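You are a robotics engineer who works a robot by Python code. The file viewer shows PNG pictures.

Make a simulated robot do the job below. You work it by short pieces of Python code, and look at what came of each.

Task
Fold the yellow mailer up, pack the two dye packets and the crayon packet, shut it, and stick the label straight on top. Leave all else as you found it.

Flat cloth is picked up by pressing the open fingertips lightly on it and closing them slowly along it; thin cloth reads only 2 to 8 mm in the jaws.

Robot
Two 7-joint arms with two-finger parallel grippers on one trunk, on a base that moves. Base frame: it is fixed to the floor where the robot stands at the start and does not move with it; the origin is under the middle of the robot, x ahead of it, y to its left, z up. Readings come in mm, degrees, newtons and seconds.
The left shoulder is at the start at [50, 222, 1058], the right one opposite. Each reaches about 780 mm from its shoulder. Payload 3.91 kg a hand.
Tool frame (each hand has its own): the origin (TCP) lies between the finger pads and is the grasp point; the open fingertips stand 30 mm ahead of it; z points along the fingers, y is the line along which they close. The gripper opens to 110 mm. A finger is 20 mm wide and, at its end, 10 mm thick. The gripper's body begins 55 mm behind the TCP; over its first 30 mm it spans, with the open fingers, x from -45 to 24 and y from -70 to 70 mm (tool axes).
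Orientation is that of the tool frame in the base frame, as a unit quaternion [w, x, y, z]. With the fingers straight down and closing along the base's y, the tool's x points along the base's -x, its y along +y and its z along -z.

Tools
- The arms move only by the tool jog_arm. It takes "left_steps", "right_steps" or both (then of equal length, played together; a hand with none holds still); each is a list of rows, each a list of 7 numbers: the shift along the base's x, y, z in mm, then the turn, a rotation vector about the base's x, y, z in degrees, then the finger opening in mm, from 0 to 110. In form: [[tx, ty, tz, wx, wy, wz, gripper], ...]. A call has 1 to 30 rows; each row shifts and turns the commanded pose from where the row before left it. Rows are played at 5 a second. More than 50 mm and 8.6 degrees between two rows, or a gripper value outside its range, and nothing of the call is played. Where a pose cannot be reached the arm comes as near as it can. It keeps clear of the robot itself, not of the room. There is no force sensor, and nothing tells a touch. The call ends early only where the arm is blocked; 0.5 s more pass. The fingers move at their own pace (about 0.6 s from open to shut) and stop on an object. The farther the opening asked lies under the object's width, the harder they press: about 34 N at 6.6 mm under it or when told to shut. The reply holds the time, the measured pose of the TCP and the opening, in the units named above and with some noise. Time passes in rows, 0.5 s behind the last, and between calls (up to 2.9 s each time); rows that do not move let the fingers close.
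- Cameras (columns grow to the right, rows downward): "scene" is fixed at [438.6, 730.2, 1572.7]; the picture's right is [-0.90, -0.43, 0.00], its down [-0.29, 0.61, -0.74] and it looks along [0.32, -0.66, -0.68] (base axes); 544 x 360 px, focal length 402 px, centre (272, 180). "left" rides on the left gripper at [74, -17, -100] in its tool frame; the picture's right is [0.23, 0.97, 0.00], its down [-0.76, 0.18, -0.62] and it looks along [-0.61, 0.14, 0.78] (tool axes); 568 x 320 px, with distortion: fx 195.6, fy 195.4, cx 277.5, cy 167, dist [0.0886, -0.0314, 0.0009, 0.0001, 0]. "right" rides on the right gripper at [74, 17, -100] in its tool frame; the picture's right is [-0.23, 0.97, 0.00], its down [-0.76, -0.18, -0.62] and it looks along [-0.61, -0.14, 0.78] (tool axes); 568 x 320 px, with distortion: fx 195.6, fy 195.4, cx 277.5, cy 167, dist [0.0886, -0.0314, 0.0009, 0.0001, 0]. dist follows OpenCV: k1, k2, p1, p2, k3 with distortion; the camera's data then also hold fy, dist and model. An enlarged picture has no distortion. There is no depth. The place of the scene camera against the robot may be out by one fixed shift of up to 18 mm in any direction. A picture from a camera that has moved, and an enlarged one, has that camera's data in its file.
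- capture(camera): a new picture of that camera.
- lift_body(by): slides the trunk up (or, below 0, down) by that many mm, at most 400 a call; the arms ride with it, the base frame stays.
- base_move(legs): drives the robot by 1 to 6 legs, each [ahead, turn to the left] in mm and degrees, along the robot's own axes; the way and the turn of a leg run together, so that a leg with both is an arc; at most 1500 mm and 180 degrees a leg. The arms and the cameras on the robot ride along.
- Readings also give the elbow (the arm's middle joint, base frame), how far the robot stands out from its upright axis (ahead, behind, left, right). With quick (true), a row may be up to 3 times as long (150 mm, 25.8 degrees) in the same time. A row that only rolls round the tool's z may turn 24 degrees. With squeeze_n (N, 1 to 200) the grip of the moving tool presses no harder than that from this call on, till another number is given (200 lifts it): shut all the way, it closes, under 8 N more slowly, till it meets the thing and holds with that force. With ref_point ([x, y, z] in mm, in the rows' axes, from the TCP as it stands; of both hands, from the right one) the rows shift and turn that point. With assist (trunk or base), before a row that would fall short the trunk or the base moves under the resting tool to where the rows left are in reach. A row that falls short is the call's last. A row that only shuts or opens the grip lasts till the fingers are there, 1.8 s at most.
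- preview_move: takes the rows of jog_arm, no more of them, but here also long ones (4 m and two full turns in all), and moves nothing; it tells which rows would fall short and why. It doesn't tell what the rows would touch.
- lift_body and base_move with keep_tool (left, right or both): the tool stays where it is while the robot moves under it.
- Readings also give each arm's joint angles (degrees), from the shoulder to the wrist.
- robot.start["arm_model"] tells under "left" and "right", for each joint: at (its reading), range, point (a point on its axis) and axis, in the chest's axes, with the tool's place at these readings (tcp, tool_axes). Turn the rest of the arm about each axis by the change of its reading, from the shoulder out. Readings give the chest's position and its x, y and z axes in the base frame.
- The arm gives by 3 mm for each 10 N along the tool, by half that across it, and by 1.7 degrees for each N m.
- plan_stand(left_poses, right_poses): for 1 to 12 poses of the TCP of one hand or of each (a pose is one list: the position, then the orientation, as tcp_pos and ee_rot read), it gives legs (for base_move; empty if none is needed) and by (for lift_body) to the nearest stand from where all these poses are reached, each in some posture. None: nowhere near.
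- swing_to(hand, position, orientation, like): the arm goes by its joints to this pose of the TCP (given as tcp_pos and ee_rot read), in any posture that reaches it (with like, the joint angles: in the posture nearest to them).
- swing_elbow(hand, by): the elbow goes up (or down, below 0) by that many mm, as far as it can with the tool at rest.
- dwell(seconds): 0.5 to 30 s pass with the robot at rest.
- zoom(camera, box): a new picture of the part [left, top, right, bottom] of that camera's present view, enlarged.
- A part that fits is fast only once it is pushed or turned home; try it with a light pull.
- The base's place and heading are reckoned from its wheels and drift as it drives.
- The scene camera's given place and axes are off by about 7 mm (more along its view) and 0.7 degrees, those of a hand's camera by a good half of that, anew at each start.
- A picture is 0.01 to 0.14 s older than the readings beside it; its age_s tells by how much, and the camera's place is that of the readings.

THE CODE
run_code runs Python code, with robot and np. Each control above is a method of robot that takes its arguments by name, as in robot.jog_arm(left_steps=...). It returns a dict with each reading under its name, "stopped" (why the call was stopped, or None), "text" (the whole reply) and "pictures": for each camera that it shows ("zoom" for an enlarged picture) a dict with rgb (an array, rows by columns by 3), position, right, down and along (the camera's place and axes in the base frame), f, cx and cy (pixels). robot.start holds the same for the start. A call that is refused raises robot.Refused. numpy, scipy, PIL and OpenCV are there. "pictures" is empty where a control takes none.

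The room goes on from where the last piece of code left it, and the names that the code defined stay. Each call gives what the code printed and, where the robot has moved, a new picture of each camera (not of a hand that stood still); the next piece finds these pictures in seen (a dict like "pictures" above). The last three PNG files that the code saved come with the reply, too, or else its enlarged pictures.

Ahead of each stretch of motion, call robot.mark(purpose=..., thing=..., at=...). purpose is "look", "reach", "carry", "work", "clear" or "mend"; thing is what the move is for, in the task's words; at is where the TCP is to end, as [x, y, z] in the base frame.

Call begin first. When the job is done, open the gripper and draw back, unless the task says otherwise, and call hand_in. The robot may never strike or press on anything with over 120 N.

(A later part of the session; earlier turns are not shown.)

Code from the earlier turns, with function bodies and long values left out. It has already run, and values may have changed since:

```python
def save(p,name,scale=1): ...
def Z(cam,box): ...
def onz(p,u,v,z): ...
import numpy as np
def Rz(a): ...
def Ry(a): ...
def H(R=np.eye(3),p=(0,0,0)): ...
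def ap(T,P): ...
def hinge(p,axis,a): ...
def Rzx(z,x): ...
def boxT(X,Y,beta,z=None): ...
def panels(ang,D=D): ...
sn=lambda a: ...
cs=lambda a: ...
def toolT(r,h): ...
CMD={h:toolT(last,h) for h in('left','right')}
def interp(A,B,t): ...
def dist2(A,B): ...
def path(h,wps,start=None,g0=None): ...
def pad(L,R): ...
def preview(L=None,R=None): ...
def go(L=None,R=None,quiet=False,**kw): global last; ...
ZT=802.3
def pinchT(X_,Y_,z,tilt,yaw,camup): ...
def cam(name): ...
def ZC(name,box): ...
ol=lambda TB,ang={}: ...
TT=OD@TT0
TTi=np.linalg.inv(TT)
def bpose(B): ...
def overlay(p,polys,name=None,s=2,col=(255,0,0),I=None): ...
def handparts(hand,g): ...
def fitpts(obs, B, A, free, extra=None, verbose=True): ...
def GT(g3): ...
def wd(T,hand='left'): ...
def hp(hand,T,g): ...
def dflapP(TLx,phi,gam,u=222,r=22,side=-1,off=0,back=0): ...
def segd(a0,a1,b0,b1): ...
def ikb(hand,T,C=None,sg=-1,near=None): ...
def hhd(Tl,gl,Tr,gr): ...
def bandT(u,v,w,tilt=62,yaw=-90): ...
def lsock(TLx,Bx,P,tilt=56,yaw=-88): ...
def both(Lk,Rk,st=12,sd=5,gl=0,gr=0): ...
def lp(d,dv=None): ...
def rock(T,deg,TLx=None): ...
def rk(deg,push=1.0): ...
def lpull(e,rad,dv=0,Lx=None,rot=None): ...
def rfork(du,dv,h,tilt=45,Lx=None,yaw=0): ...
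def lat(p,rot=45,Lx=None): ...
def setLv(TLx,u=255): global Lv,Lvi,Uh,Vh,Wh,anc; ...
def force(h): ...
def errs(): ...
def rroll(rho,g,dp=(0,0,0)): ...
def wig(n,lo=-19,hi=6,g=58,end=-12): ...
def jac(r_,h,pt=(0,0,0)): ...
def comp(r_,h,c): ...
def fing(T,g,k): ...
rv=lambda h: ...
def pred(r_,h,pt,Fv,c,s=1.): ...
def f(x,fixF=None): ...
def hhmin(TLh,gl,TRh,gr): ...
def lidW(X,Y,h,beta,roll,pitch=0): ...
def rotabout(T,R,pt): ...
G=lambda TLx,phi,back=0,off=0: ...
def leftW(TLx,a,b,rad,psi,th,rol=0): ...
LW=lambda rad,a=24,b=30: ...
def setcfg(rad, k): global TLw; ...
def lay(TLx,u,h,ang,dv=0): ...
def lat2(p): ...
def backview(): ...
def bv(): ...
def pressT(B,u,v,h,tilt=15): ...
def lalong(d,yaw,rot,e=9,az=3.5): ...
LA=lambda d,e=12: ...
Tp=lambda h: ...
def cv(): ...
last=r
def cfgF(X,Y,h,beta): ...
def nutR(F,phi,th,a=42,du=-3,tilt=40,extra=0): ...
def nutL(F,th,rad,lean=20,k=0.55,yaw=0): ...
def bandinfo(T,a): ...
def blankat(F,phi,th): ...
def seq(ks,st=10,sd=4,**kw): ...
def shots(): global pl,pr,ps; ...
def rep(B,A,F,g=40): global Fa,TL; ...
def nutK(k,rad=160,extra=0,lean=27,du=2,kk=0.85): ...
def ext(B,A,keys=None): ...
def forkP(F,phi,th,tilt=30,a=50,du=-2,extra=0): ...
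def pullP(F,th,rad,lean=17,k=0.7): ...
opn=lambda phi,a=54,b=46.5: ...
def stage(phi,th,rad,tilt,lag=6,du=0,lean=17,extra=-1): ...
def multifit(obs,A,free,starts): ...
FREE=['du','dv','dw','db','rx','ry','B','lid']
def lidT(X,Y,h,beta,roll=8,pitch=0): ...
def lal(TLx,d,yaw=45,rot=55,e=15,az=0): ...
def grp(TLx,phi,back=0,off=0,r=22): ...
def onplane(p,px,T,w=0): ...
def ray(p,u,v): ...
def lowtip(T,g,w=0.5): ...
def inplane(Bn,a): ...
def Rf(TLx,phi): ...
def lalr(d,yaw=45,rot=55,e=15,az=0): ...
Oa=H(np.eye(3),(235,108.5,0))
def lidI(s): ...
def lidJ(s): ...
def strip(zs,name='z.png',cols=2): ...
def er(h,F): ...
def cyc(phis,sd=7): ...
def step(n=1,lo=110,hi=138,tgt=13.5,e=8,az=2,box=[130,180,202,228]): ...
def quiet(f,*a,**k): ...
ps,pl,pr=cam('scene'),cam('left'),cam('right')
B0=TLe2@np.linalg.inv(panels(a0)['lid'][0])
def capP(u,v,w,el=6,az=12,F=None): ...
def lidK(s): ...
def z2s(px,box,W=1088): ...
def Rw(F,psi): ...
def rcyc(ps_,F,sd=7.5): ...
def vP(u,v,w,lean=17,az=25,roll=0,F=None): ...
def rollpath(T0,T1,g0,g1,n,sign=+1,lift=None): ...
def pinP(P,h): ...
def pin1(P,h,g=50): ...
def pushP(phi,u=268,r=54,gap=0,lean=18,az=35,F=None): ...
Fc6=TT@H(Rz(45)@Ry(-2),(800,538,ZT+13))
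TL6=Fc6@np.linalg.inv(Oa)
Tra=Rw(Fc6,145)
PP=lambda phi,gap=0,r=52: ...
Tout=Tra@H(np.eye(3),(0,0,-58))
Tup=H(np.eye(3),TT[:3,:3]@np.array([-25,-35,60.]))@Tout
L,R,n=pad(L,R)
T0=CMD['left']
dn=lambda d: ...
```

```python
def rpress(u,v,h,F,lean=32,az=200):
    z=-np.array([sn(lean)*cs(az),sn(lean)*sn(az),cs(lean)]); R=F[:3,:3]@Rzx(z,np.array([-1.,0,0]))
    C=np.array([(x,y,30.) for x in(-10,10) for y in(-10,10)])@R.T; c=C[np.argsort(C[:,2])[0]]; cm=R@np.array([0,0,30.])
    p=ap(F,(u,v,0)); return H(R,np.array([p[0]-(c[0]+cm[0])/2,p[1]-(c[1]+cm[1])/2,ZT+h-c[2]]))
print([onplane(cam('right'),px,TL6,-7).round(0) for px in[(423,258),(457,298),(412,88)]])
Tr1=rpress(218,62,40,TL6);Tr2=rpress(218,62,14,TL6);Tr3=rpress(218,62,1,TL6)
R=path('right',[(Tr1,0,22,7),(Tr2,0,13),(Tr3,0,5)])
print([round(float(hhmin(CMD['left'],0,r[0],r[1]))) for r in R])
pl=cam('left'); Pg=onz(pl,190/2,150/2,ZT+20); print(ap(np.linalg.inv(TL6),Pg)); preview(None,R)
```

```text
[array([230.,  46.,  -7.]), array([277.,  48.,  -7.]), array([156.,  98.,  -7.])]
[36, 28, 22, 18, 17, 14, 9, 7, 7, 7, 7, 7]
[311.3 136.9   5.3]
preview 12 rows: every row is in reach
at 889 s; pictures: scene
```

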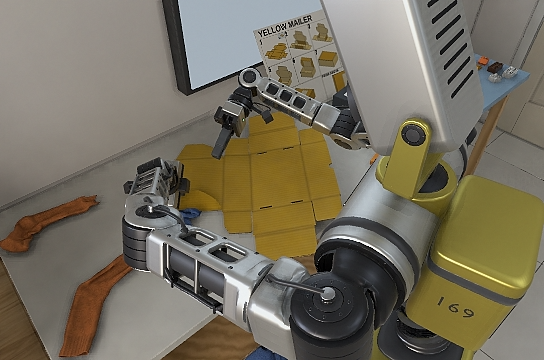

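```python
kw_=dict(lean=35,az=215)
Tr1=rpress(203,64,42,TL6,**kw_);Tr2=rpress(208,69,14,TL6,**kw_);Tr3=rpress(208,69,0,TL6,**kw_)
R=path('right',[(Tr1,0,22,7),(Tr2,0,14),(Tr3,0,5)])
hh=[round(float(hhmin(CMD['left'],0,r[0],r[1]))) for r in R];print(hh)
TLn=TT@H(Rz(45),(800,538,ZT))@np.linalg.inv(Oa)
L=[(CMD['left'],0)]*(len(R)-1)+path('left',[(dn(-25),0,14),(vP(322,160,75,lean=25,az=5),60,20,6)])
if min(hh)>14:
    robot.mark(purpose='mend',thing='dust flap with the caught sock',at=R[-1][0][:3,3].tolist())
    go(L,R,quiet=True); print(er('left',Fc6),er('right',Fc6)); shots()
```

```text
[36, 29, 23, 23, 21, 18, 16, 14, 14, 14, 14]
at 889 s; pictures: none, as the robot has not moved
```

```python
robot.mark(purpose='mend',thing='dust flap with the caught sock',at=R[-1][0][:3,3].tolist())
go(L,R,quiet=True); print(er('left',Fc6),er('right',Fc6)); shots()
```

```text
>> left joints allow a turn about the tool's z of: [240.0, -130.0]
>> right joints allow a turn about the tool's z of: [200.0, -180.0]
(array([-1.5,  1.6, -0.6]), array([-0.1, -0.4,  0.1]), 60.5) (array([0.8, 0.8, 4.1]), array([ 0.1, -0.1, -0.1]), 0.0)
at 894 s; pictures: scene, right, left, s.png, l.png, r.png
```

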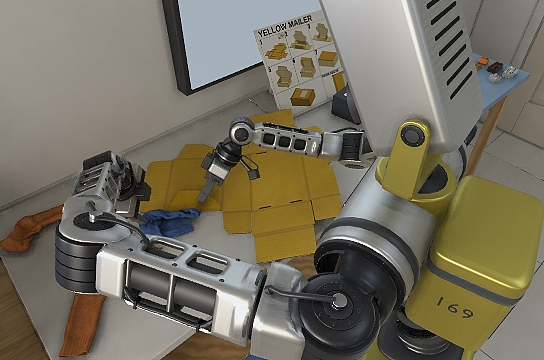

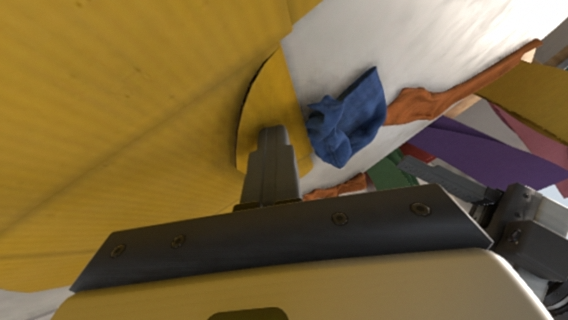

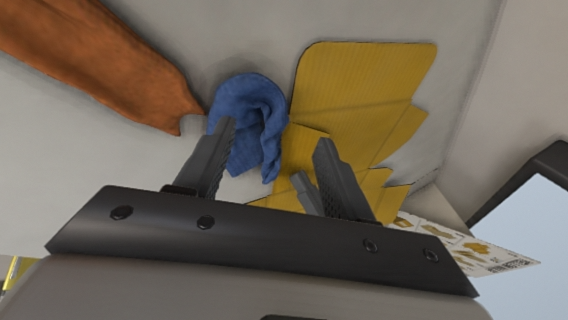

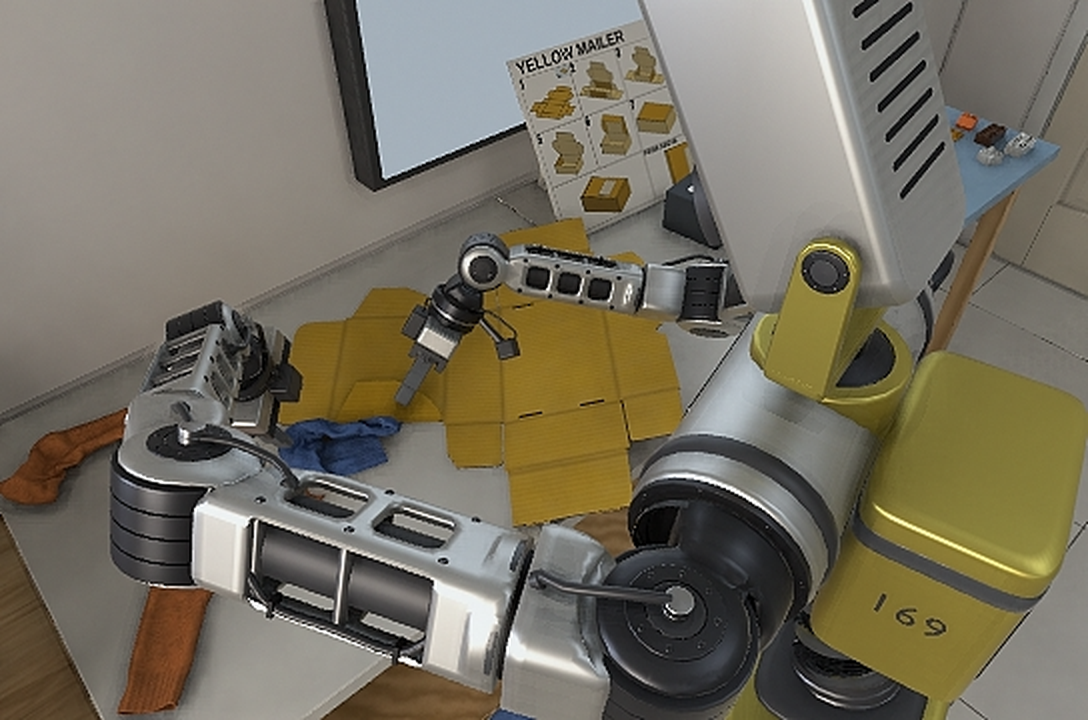

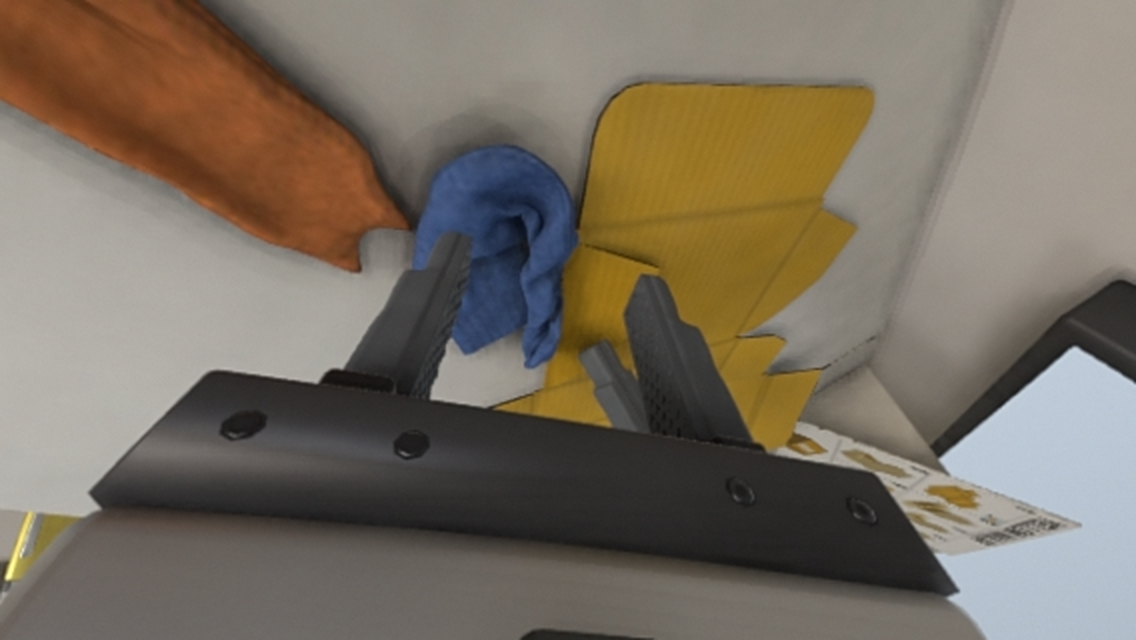

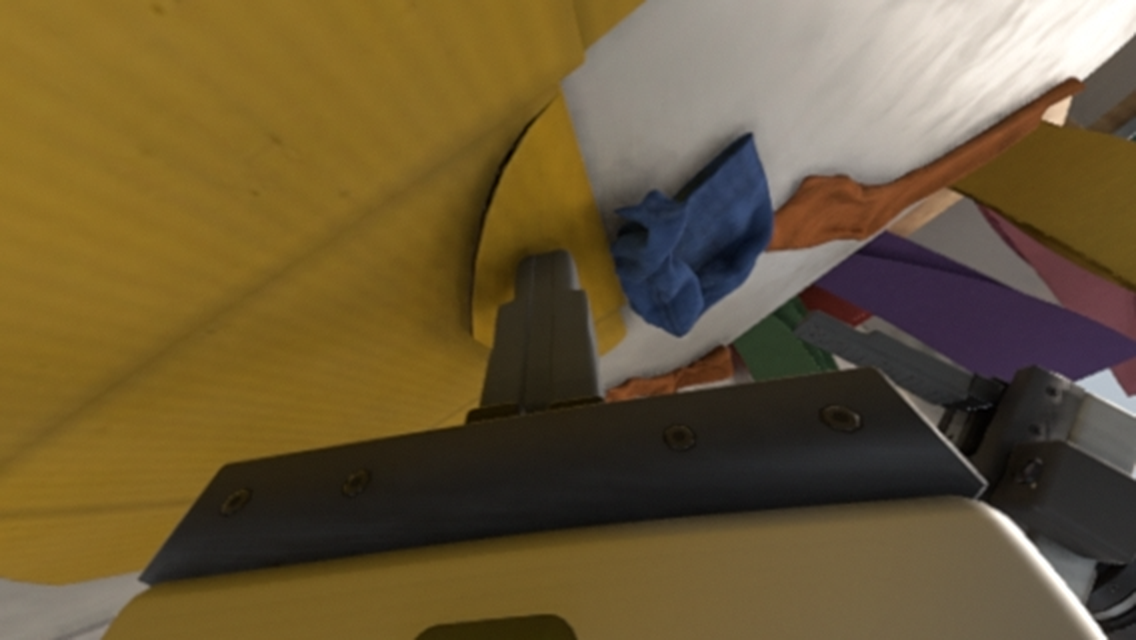

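```python
TLi=np.linalg.inv(TLn)
for p_,px in[(pl,(466,353)),(pl,(524,326)),(pl,(425,270)),(pl,(500,160)),(pr,(751,134)),(pr,(680,196)),(ps,(388,458))]:
    X=onz(p_,px[0]/2,px[1]/2,ZT+3); print(px,ap(TLi,X).round(0),ap(TTi,X).round(0))
save(ZC('scene',[245,5,365,135]),'s.png',1)
import glob; print(sorted(glob.glob('*.png'))[:60])
```

```text
(466, 353) [210. 167.   4.] [741. 561. 806.]
(524, 326) [228. 129.   4.] [780. 548. 806.]
(425, 270) [275. 194.   4.] [768. 627. 806.]
(500, 160) [334. 162.   4.] [832. 646. 806.]
(751, 134) [215. 170.   4.] [742. 567. 806.]
(680, 196) [228. 141.   4.] [772. 556. 806.]
(388, 458) [214. 166.   4.] [744. 564. 806.]
['a.png', 'b.png', 'c.png', 'l.png', 'r.png', 's.png', 'z.png', 'z1.png', 'z2.png', 'z3.png']
at 894 s; pictures: s.png
```

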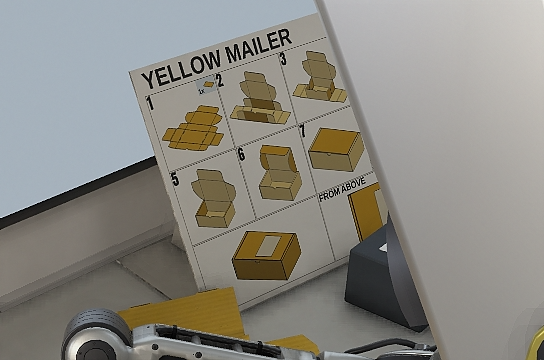

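```python
c_=ap(TTi@TLn,(249,157,0)); yaw_=45+22-90
Tg=pinchT(c_[0],c_[1],ZT+0.8,32,yaw_,True); Tu=H(np.eye(3),(0,0,35))@Tg
print(round(wd(Tg,'left')),round(hhmin(Tg,42,CMD['right'],0)),dist2(CMD['left'],Tu))
L=path('left',[(Tu,42,22,8),(H(np.eye(3),(0,0,8))@Tg,42,14),(Tg,42,4)])+[(Tg,g) for g in(36,30,24,18,12,6,0,0)]
print([round(float(hhmin(l[0],l[1],CMD['right'],0))) for l in L])
robot.mark(purpose='mend',thing='cuff of the caught sock',at=Tg[:3,3].tolist())
go(L,None,quiet=True); print(er('left',Fc6),er('right',Fc6))
if last['left_gripper_width']>1:
    T1=H(np.eye(3),TT[:3,:3]@np.array([0,10,40.]))@Tg; T2=H(np.eye(3),TT[:3,:3]@np.array([10,70,140.]))@Tg
    go(path('left',[(T1,0,12),(T2,0,18)]),None,quiet=True); print(er('left',Fc6),er('right',Fc6))
shots()
```

```text
455 39 (np.float64(85.19692162887291), np.float64(71.94545605355337))
[81, 68, 59, 56, 51, 45, 38, 39, 42, 38, 37, 38, 39, 39, 39, 39, 39, 39, 39, 39, 39]
>> left joints allow a turn about the tool's z of: [250.0, -180.0]
(array([-0.5, -0.2,  0.5]), array([-0.3, -0.4, -0.2]), 3.7) (array([ 0.6, -0.1,  2.9]), array([-0. , -0.4,  0. ]), 0.0)
>> left joints allow a turn about the tool's z of: [190.0, -160.0]
(array([ 0.9, -0. , -1. ]), array([-0. , -0.3, -0.2]), 3.4) (array([ 0.7, -0. ,  2.4]), array([ 0.1, -0.2, -0.2]), 0.0)
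at 902 s; pictures: scene, left, s.png, l.png, r.png
```

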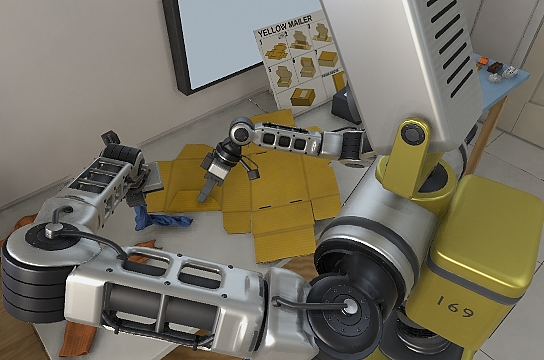

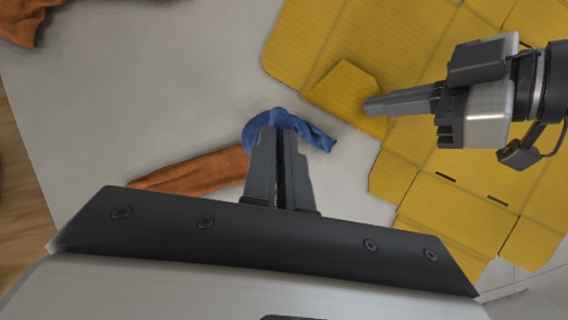

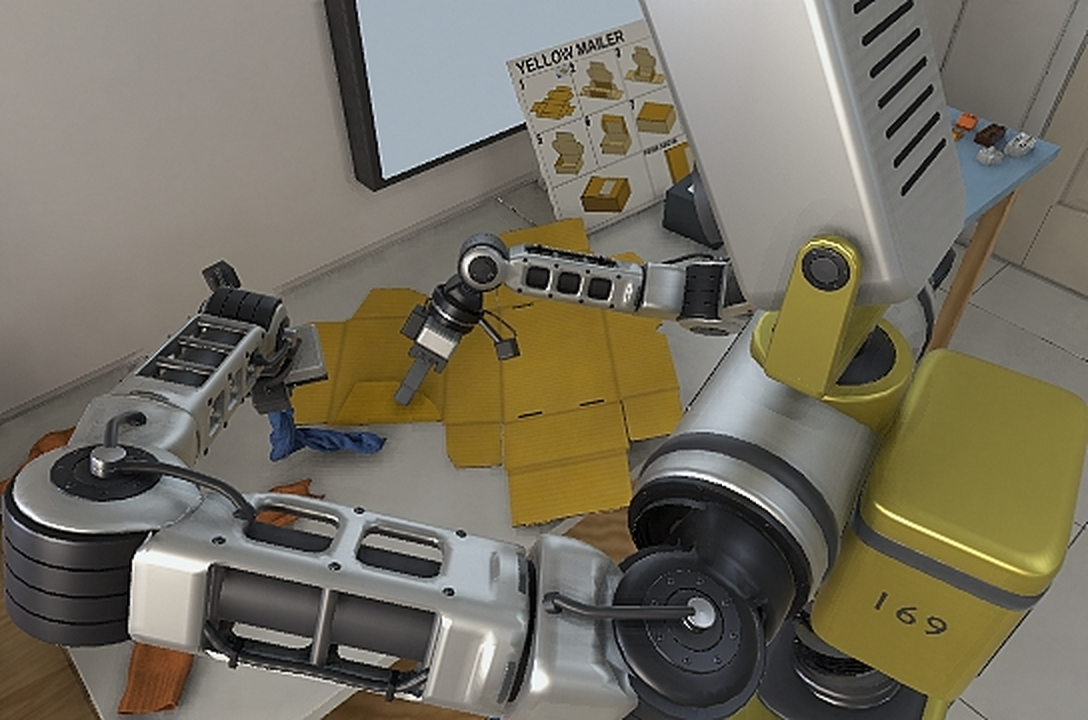

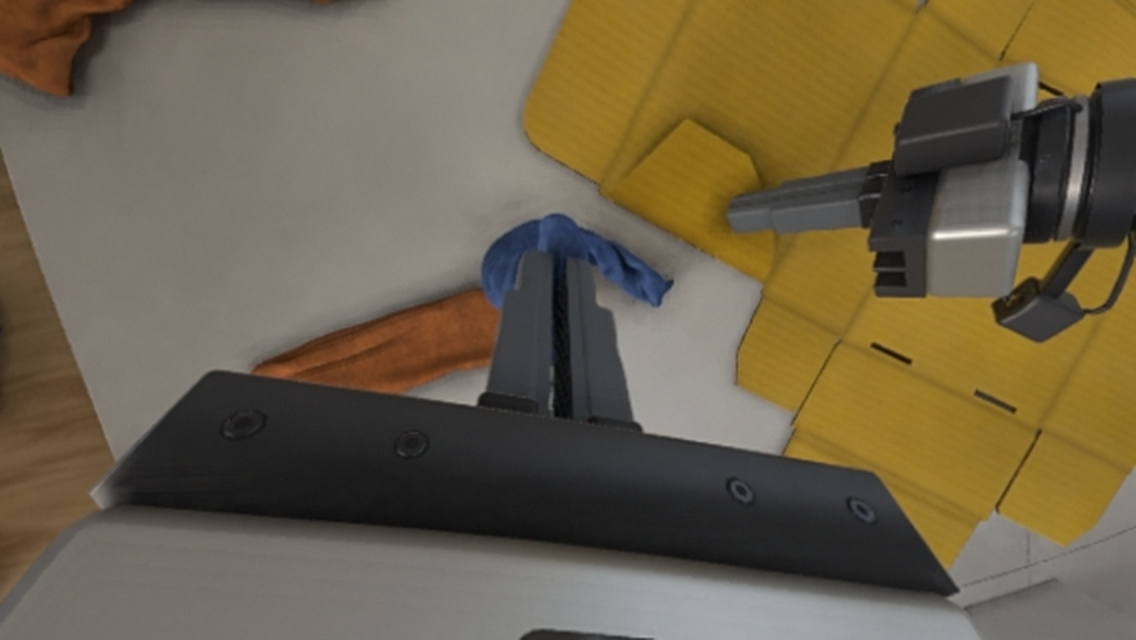

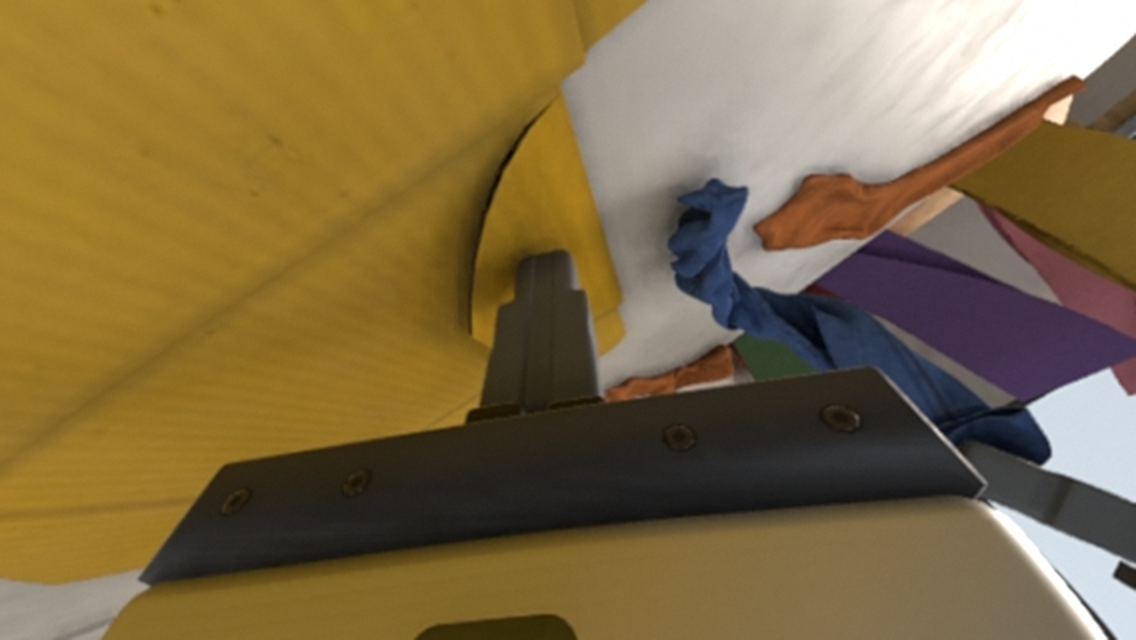

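```python
Ts=pinchT(850,745,ZT+315,38,-15,True)
print(dist2(CMD['left'],Ts),round(wd(Ts,'left')))
T1=interp(CMD['left'],Ts,0.5); T1[:3,3]=CMD['left'][:3,3]+TT[:3,:3]@np.array([25,15,135.])
L=path('left',[(T1,0,28,6),(Ts,0,22,6)])
Tup=H(np.eye(3),TT[:3,:3]@np.array([-10,10,30.]))@CMD['right']; Tup2=Rw(TT@H(Rz(45),(800,538,ZT+45)),125)@H(np.eye(3),(0,0,-70))
R=path('right',[(Tup,0,10),(H(np.eye(3),(0,0,60))@Tup,20,20),(Tup2,36,22,6)])
L,R,n=pad(L,R); print(n,[round(float(hhmin(l[0],l[1],r[0],r[1]))) for l,r in zip(L,R)])
robot.mark(purpose='mend',thing='freed sock',at=Ts[:3,3].tolist())
go(L,R,quiet=True); shots()
```

```text
(np.float64(205.72248405620877), np.float64(9.997073759873965)) 508
10 [133, 141, 151, 164, 171, 179, 184, 204, 224, 245]
>> left joints allow a turn about the tool's z of: [170.0, -180.0]
>> right joints allow a turn about the tool's z of: [180.0, -180.0]
at 905 s; pictures: scene, right, left, s.png, l.png, r.png
```

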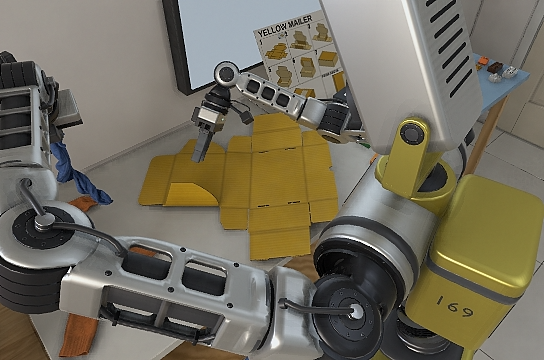

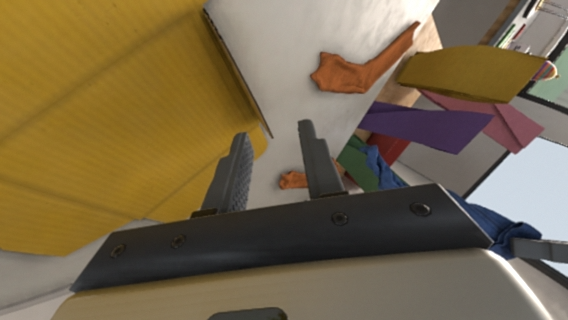

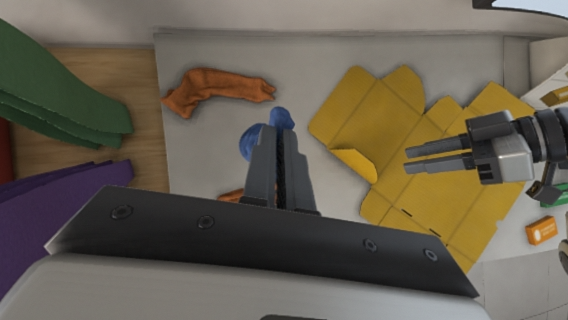

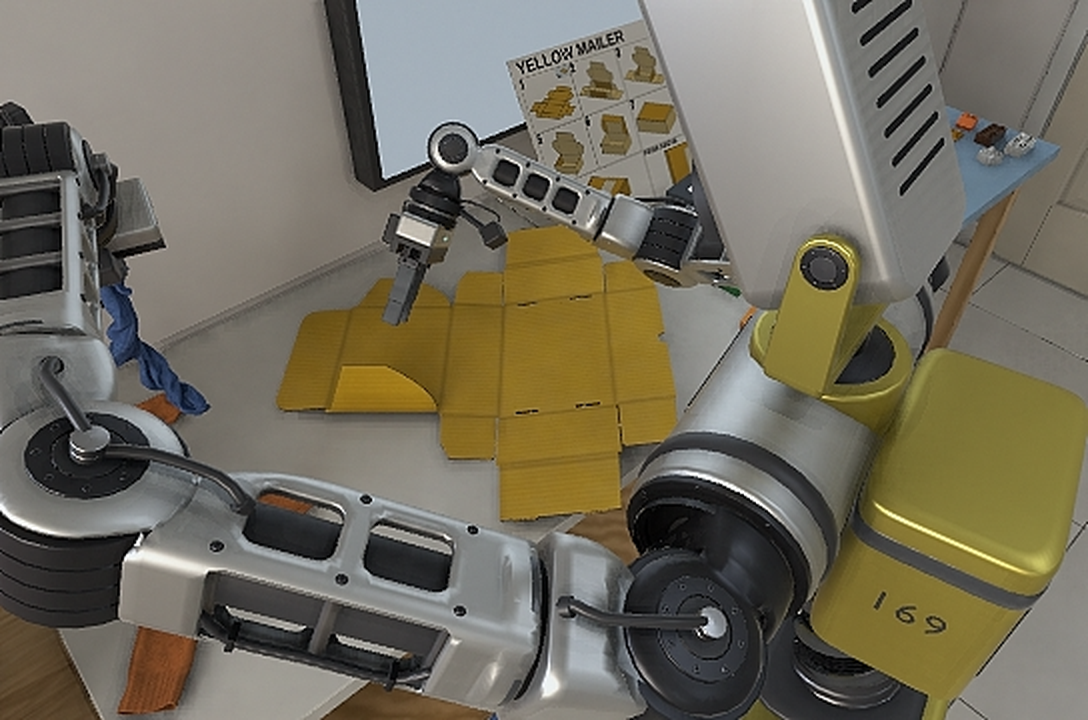

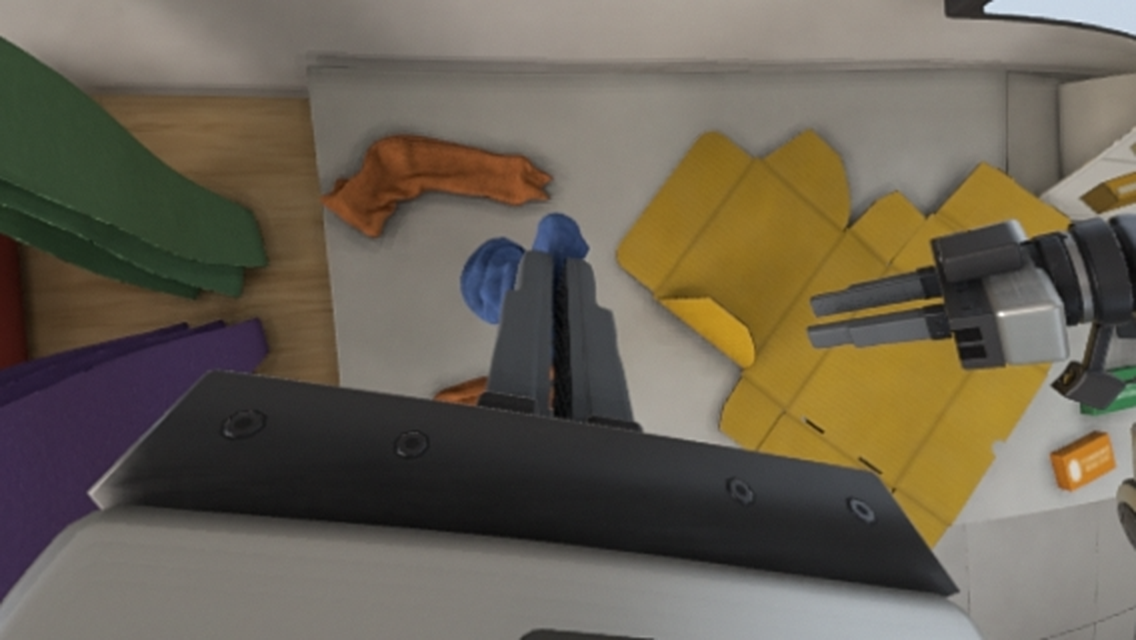

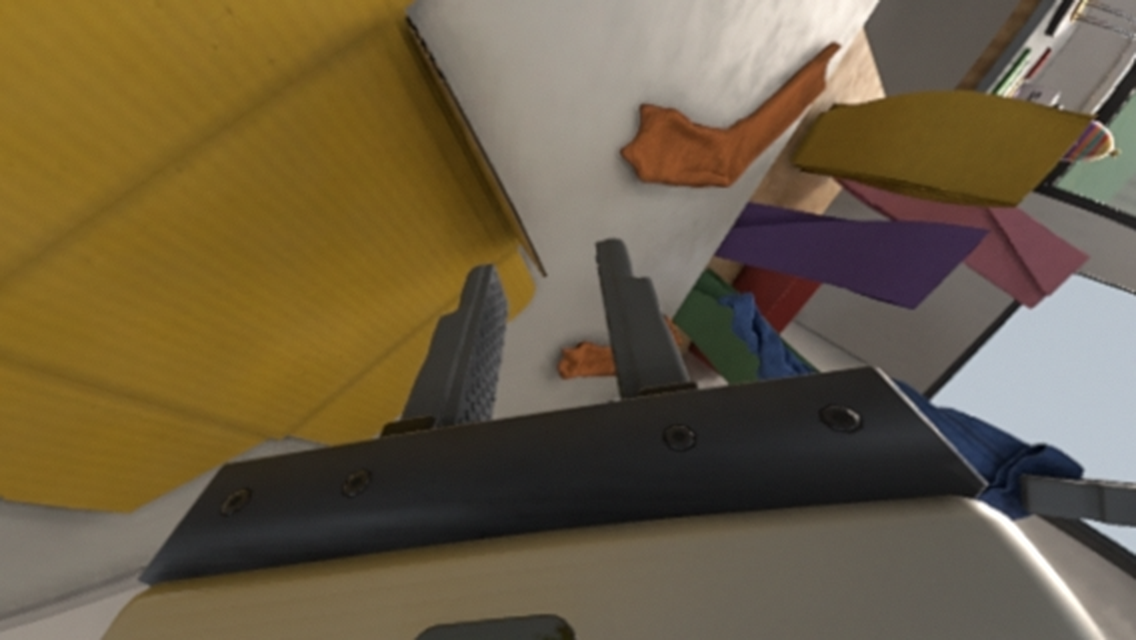

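```python
import inspect
shots()
```

```text
at 907 s; pictures: s.png, l.png, r.png
```

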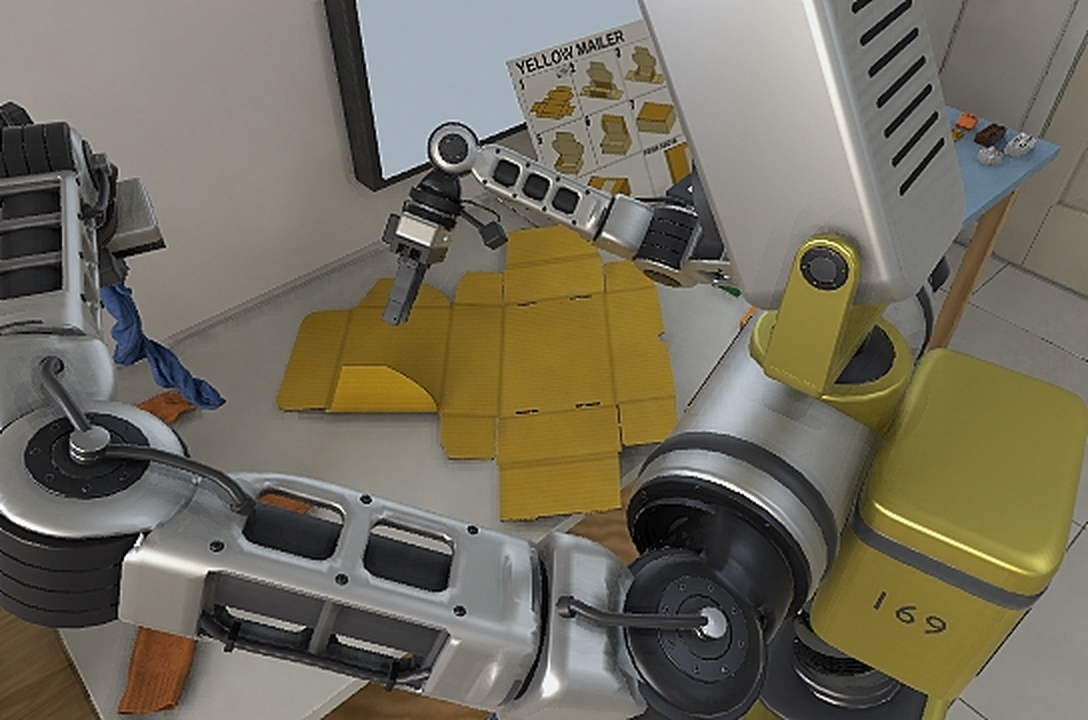

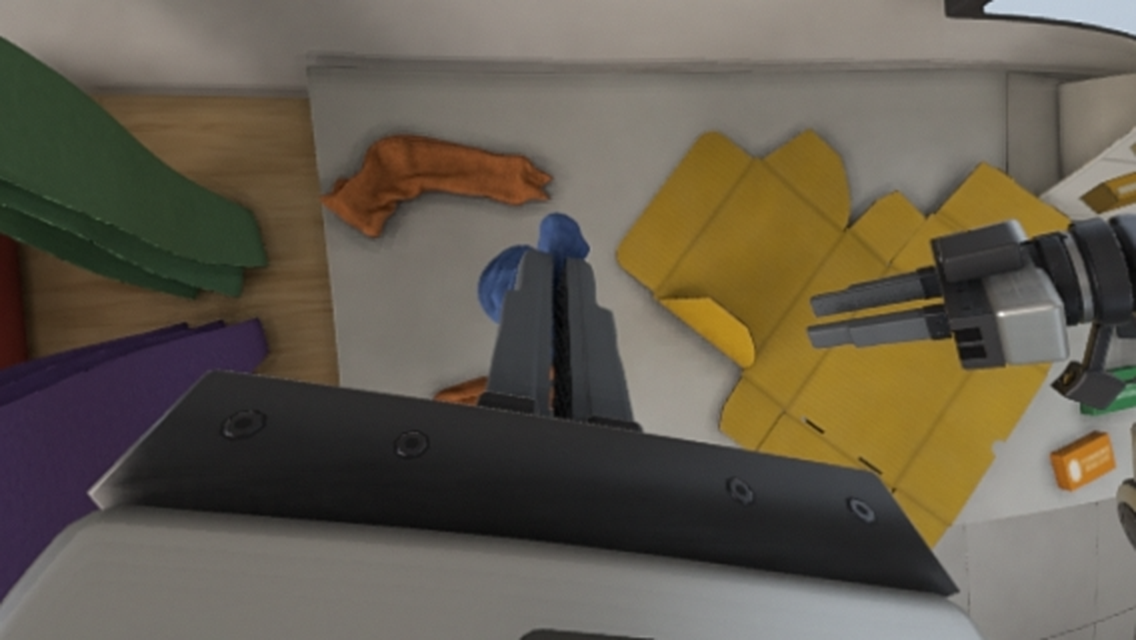

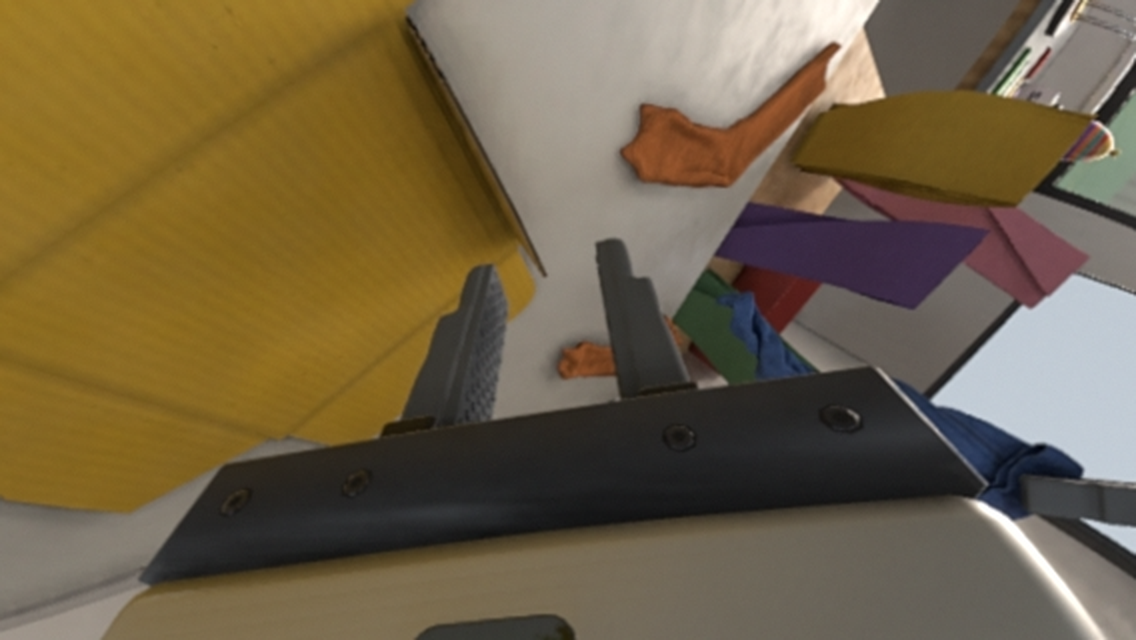

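```python
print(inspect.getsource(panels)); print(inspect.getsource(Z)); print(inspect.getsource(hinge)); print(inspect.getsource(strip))
B0=boxT(715,295,45); A0={'dL':125}
overlay(ps,ol(B0,A0),'s.png'); overlay(pl,ol(B0,A0),'l.png'); overlay(pr,ol(B0,A0),'r.png')
```

```text
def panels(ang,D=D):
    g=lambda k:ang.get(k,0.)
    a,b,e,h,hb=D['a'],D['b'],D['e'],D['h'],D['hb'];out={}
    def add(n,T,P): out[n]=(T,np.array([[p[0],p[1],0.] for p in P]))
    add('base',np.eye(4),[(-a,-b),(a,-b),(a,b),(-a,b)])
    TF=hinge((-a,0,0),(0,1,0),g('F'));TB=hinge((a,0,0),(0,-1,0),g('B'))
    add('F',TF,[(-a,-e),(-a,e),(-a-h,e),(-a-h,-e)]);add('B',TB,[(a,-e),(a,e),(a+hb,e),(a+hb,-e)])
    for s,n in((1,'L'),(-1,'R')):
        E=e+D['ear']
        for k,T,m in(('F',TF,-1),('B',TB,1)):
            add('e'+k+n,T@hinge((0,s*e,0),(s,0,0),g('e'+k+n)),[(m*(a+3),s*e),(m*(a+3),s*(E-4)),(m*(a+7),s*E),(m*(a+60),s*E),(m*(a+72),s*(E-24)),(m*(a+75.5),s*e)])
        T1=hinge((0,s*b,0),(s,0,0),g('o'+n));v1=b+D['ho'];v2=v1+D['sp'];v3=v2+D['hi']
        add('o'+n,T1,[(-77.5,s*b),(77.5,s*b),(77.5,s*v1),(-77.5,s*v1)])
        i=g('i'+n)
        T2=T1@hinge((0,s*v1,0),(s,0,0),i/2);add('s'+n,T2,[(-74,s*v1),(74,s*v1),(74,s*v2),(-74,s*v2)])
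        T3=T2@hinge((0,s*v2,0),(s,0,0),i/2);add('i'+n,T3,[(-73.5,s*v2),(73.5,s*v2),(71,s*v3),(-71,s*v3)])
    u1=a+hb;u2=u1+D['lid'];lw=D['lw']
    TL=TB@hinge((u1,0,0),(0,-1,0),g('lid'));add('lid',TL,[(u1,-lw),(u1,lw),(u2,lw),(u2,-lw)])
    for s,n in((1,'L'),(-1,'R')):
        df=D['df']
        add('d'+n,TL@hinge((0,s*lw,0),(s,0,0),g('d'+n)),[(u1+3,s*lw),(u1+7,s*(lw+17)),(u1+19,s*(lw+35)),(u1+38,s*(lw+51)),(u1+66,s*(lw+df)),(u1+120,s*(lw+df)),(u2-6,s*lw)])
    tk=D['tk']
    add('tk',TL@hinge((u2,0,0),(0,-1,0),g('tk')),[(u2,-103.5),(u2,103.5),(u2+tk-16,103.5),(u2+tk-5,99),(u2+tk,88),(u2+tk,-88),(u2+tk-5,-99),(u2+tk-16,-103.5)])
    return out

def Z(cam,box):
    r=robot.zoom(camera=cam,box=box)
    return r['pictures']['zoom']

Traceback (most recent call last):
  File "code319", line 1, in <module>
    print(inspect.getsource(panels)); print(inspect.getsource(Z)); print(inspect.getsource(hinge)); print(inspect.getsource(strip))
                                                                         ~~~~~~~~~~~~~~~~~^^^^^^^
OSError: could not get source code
at 907 s; pictures: none, as the robot has not moved
```

```python
B0=boxT(715,295,45); A0={'dL':125}
overlay(ps,ol(B0,A0),'s.png'); overlay(pl,ol(B0,A0),'l.png'); overlay(pr,ol(B0,A0),'r.png')
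```

```text
at 907 s; pictures: s.png, l.png, r.png
```

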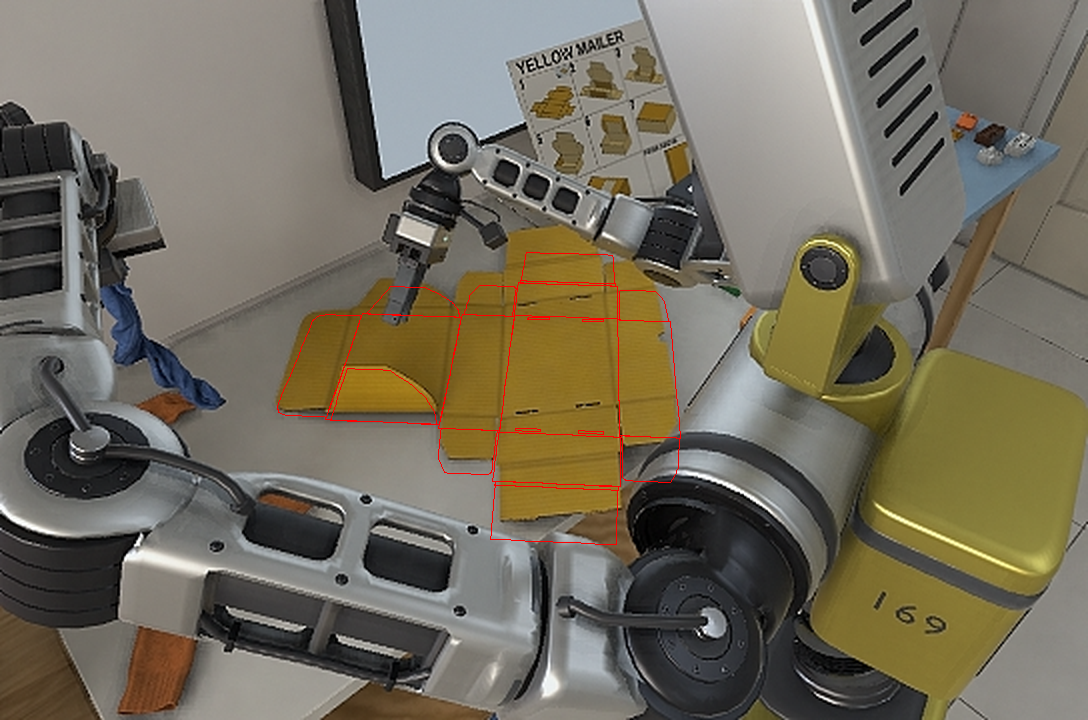

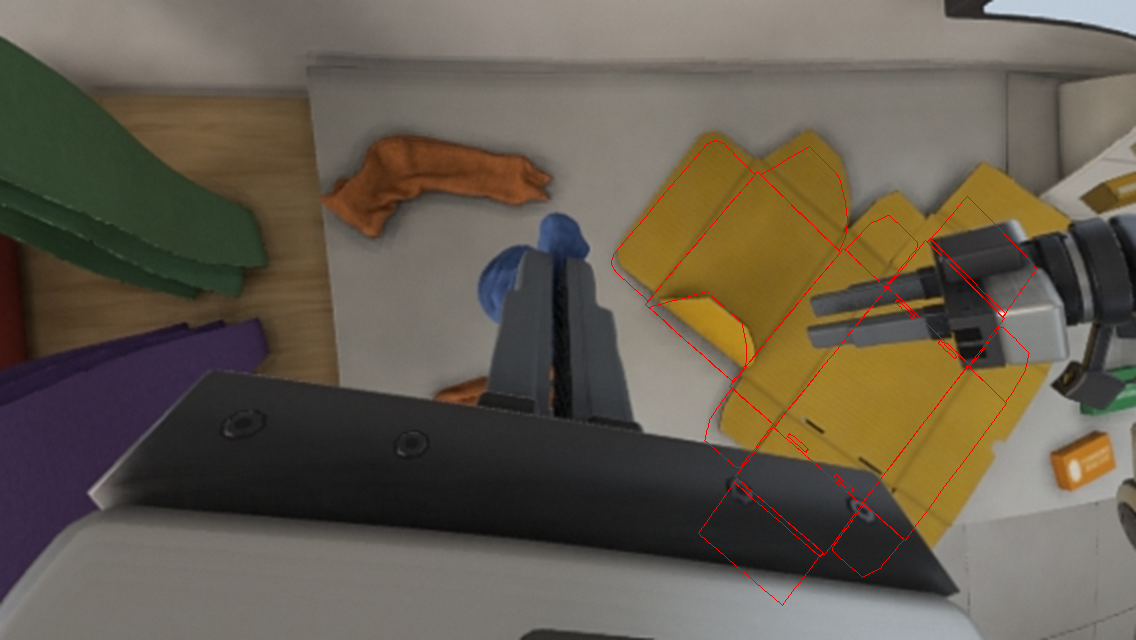

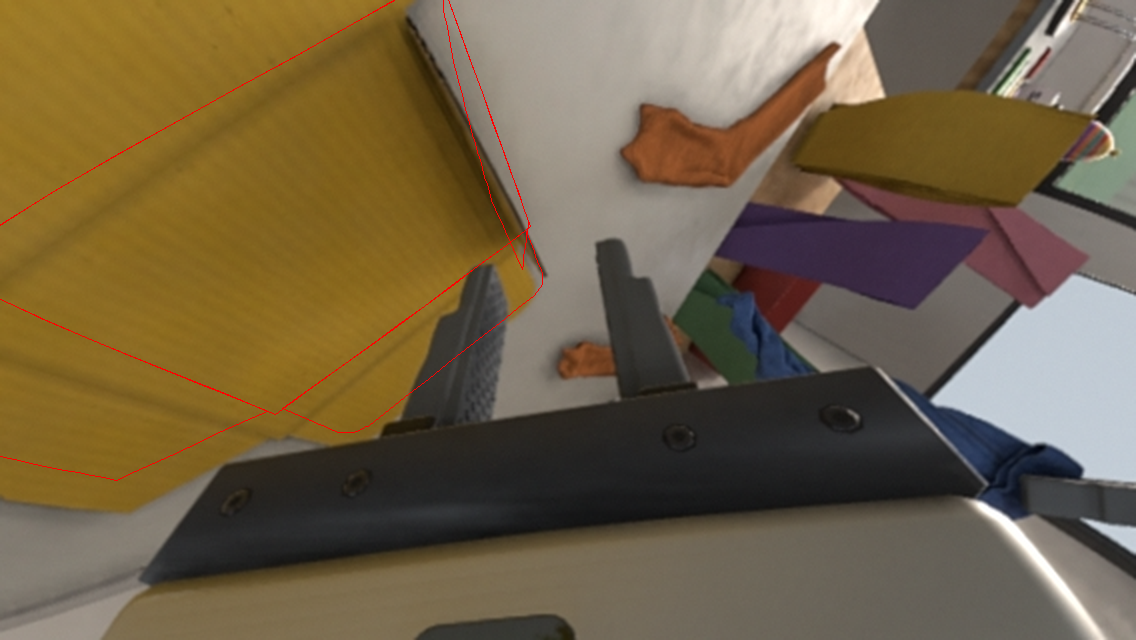

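```python
obs=[(ps,(526,412),'base',(40.4,111.5)),(ps,(588,405),'base',(-40.4,111.5)),(ps,(527,304),'base',(40.4,-111.5)),(ps,(581,297),'base',(-40.4,-111.5)),
(ps,(328,411),'lid',(305,108.5)),(ps,(353,309),'lid',(305,-108.5)),(ps,(502,520),'iL',(71,280)),(ps,(342,366),'dL',(275.5,177)),
(pl,(815,426),'base',(40.4,111.5)),(pl,(870,465),'base',(-40.4,111.5)),(pl,(655,296),'lid',(305,108.5)),(pl,(760,159),'lid',(305,-108.5)),(pl,(742,372),'lid',(155.5,108.5)),(pl,(848,229),'lid',(155.5,-108.5)),(pl,(708,297),'dL',(275.5,177)),(pl,(983,163),'iR',(71,-280)),
(pr,(407,18),'lid',(155.5,108.5)),(pr,(546,276),'dL',(275.5,177)),(pr,(285,437),'lid',(305,-108.5))]
A40,B40=fitpts(obs,B0,{'dL':120},FREE+['dL','oR','oL'])
print(bpose(B40)); ext(B40,A40)
overlay(ps,ol(B40,A40),'s.png'); overlay(pl,ol(B40,A40),'l.png'); overlay(pr,ol(B40,A40),'r.png')
```

```text
{'du': 10.3, 'dv': -30.4, 'dw': 12.0, 'db': 3.7, 'rx': -0.5, 'ry': 7.2, 'B': 9.2, 'lid': -2.0, 'dL': 104.7, 'oR': 5.5, 'oL': -0.8} res [  1.  -1.   1.  -0.   1.  -1.   1.   0.  -2.   0.  -0.  -3.  -1.   0.   0.  -1.  -1.  -1.  -0.   0.  -4.   0.  -3.  -5.   2.  -3.  -2.   1.  -1.
  -3.  -1.  -3.   1. -13.   1.  -0.  -2.   1.]
[743.8 280.8  48.7 815.6]
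base [605.1 145.9 805.4] [882.5 415.7 825.7]
F [556.2  89.8 824.7] [779.8 299.3 835.4]
B [707.8 262.3 805.4] [932.4 473.  809.1]
eFL [513.2 243.  824.8] [605.  342.3 834.2]
eBL [658.  416.3 805.2] [757.6 506.9 808. ]
oL [544.9 300.6 803.9] [706.3 468.4 824.7]
sL [542.7 355.5 804.2] [644.2 469.7 822.9]
iL [486.7 359.8 803.2] [639.3 518.2 822.7]
eFR [730.3  55.  826.1] [829.7 145.3 835.2]
eBR [882.6 219.3 806.5] [974.7 319.  809.1]
oR [781.3  94.  806.4] [942.9 261.  833.7]
sR [843.7  92.8 814.7] [945.2 206.9 833.9]
iR [848.5  45.1 815.4] [1001.4  202.7  841.2]
lid [764.5 325.5 808.1] [1026.2  581.   809.1]
dL [766.4 471.  808.1] [859.2 576.5 874.5]
dR [929.5 316.7 809.1] [1058.2  433.3  809.4]
tk [866.9 441.2 808.2] [1061.9  623.6  809.1]
at 907 s; pictures: s.png, l.png, r.png
```

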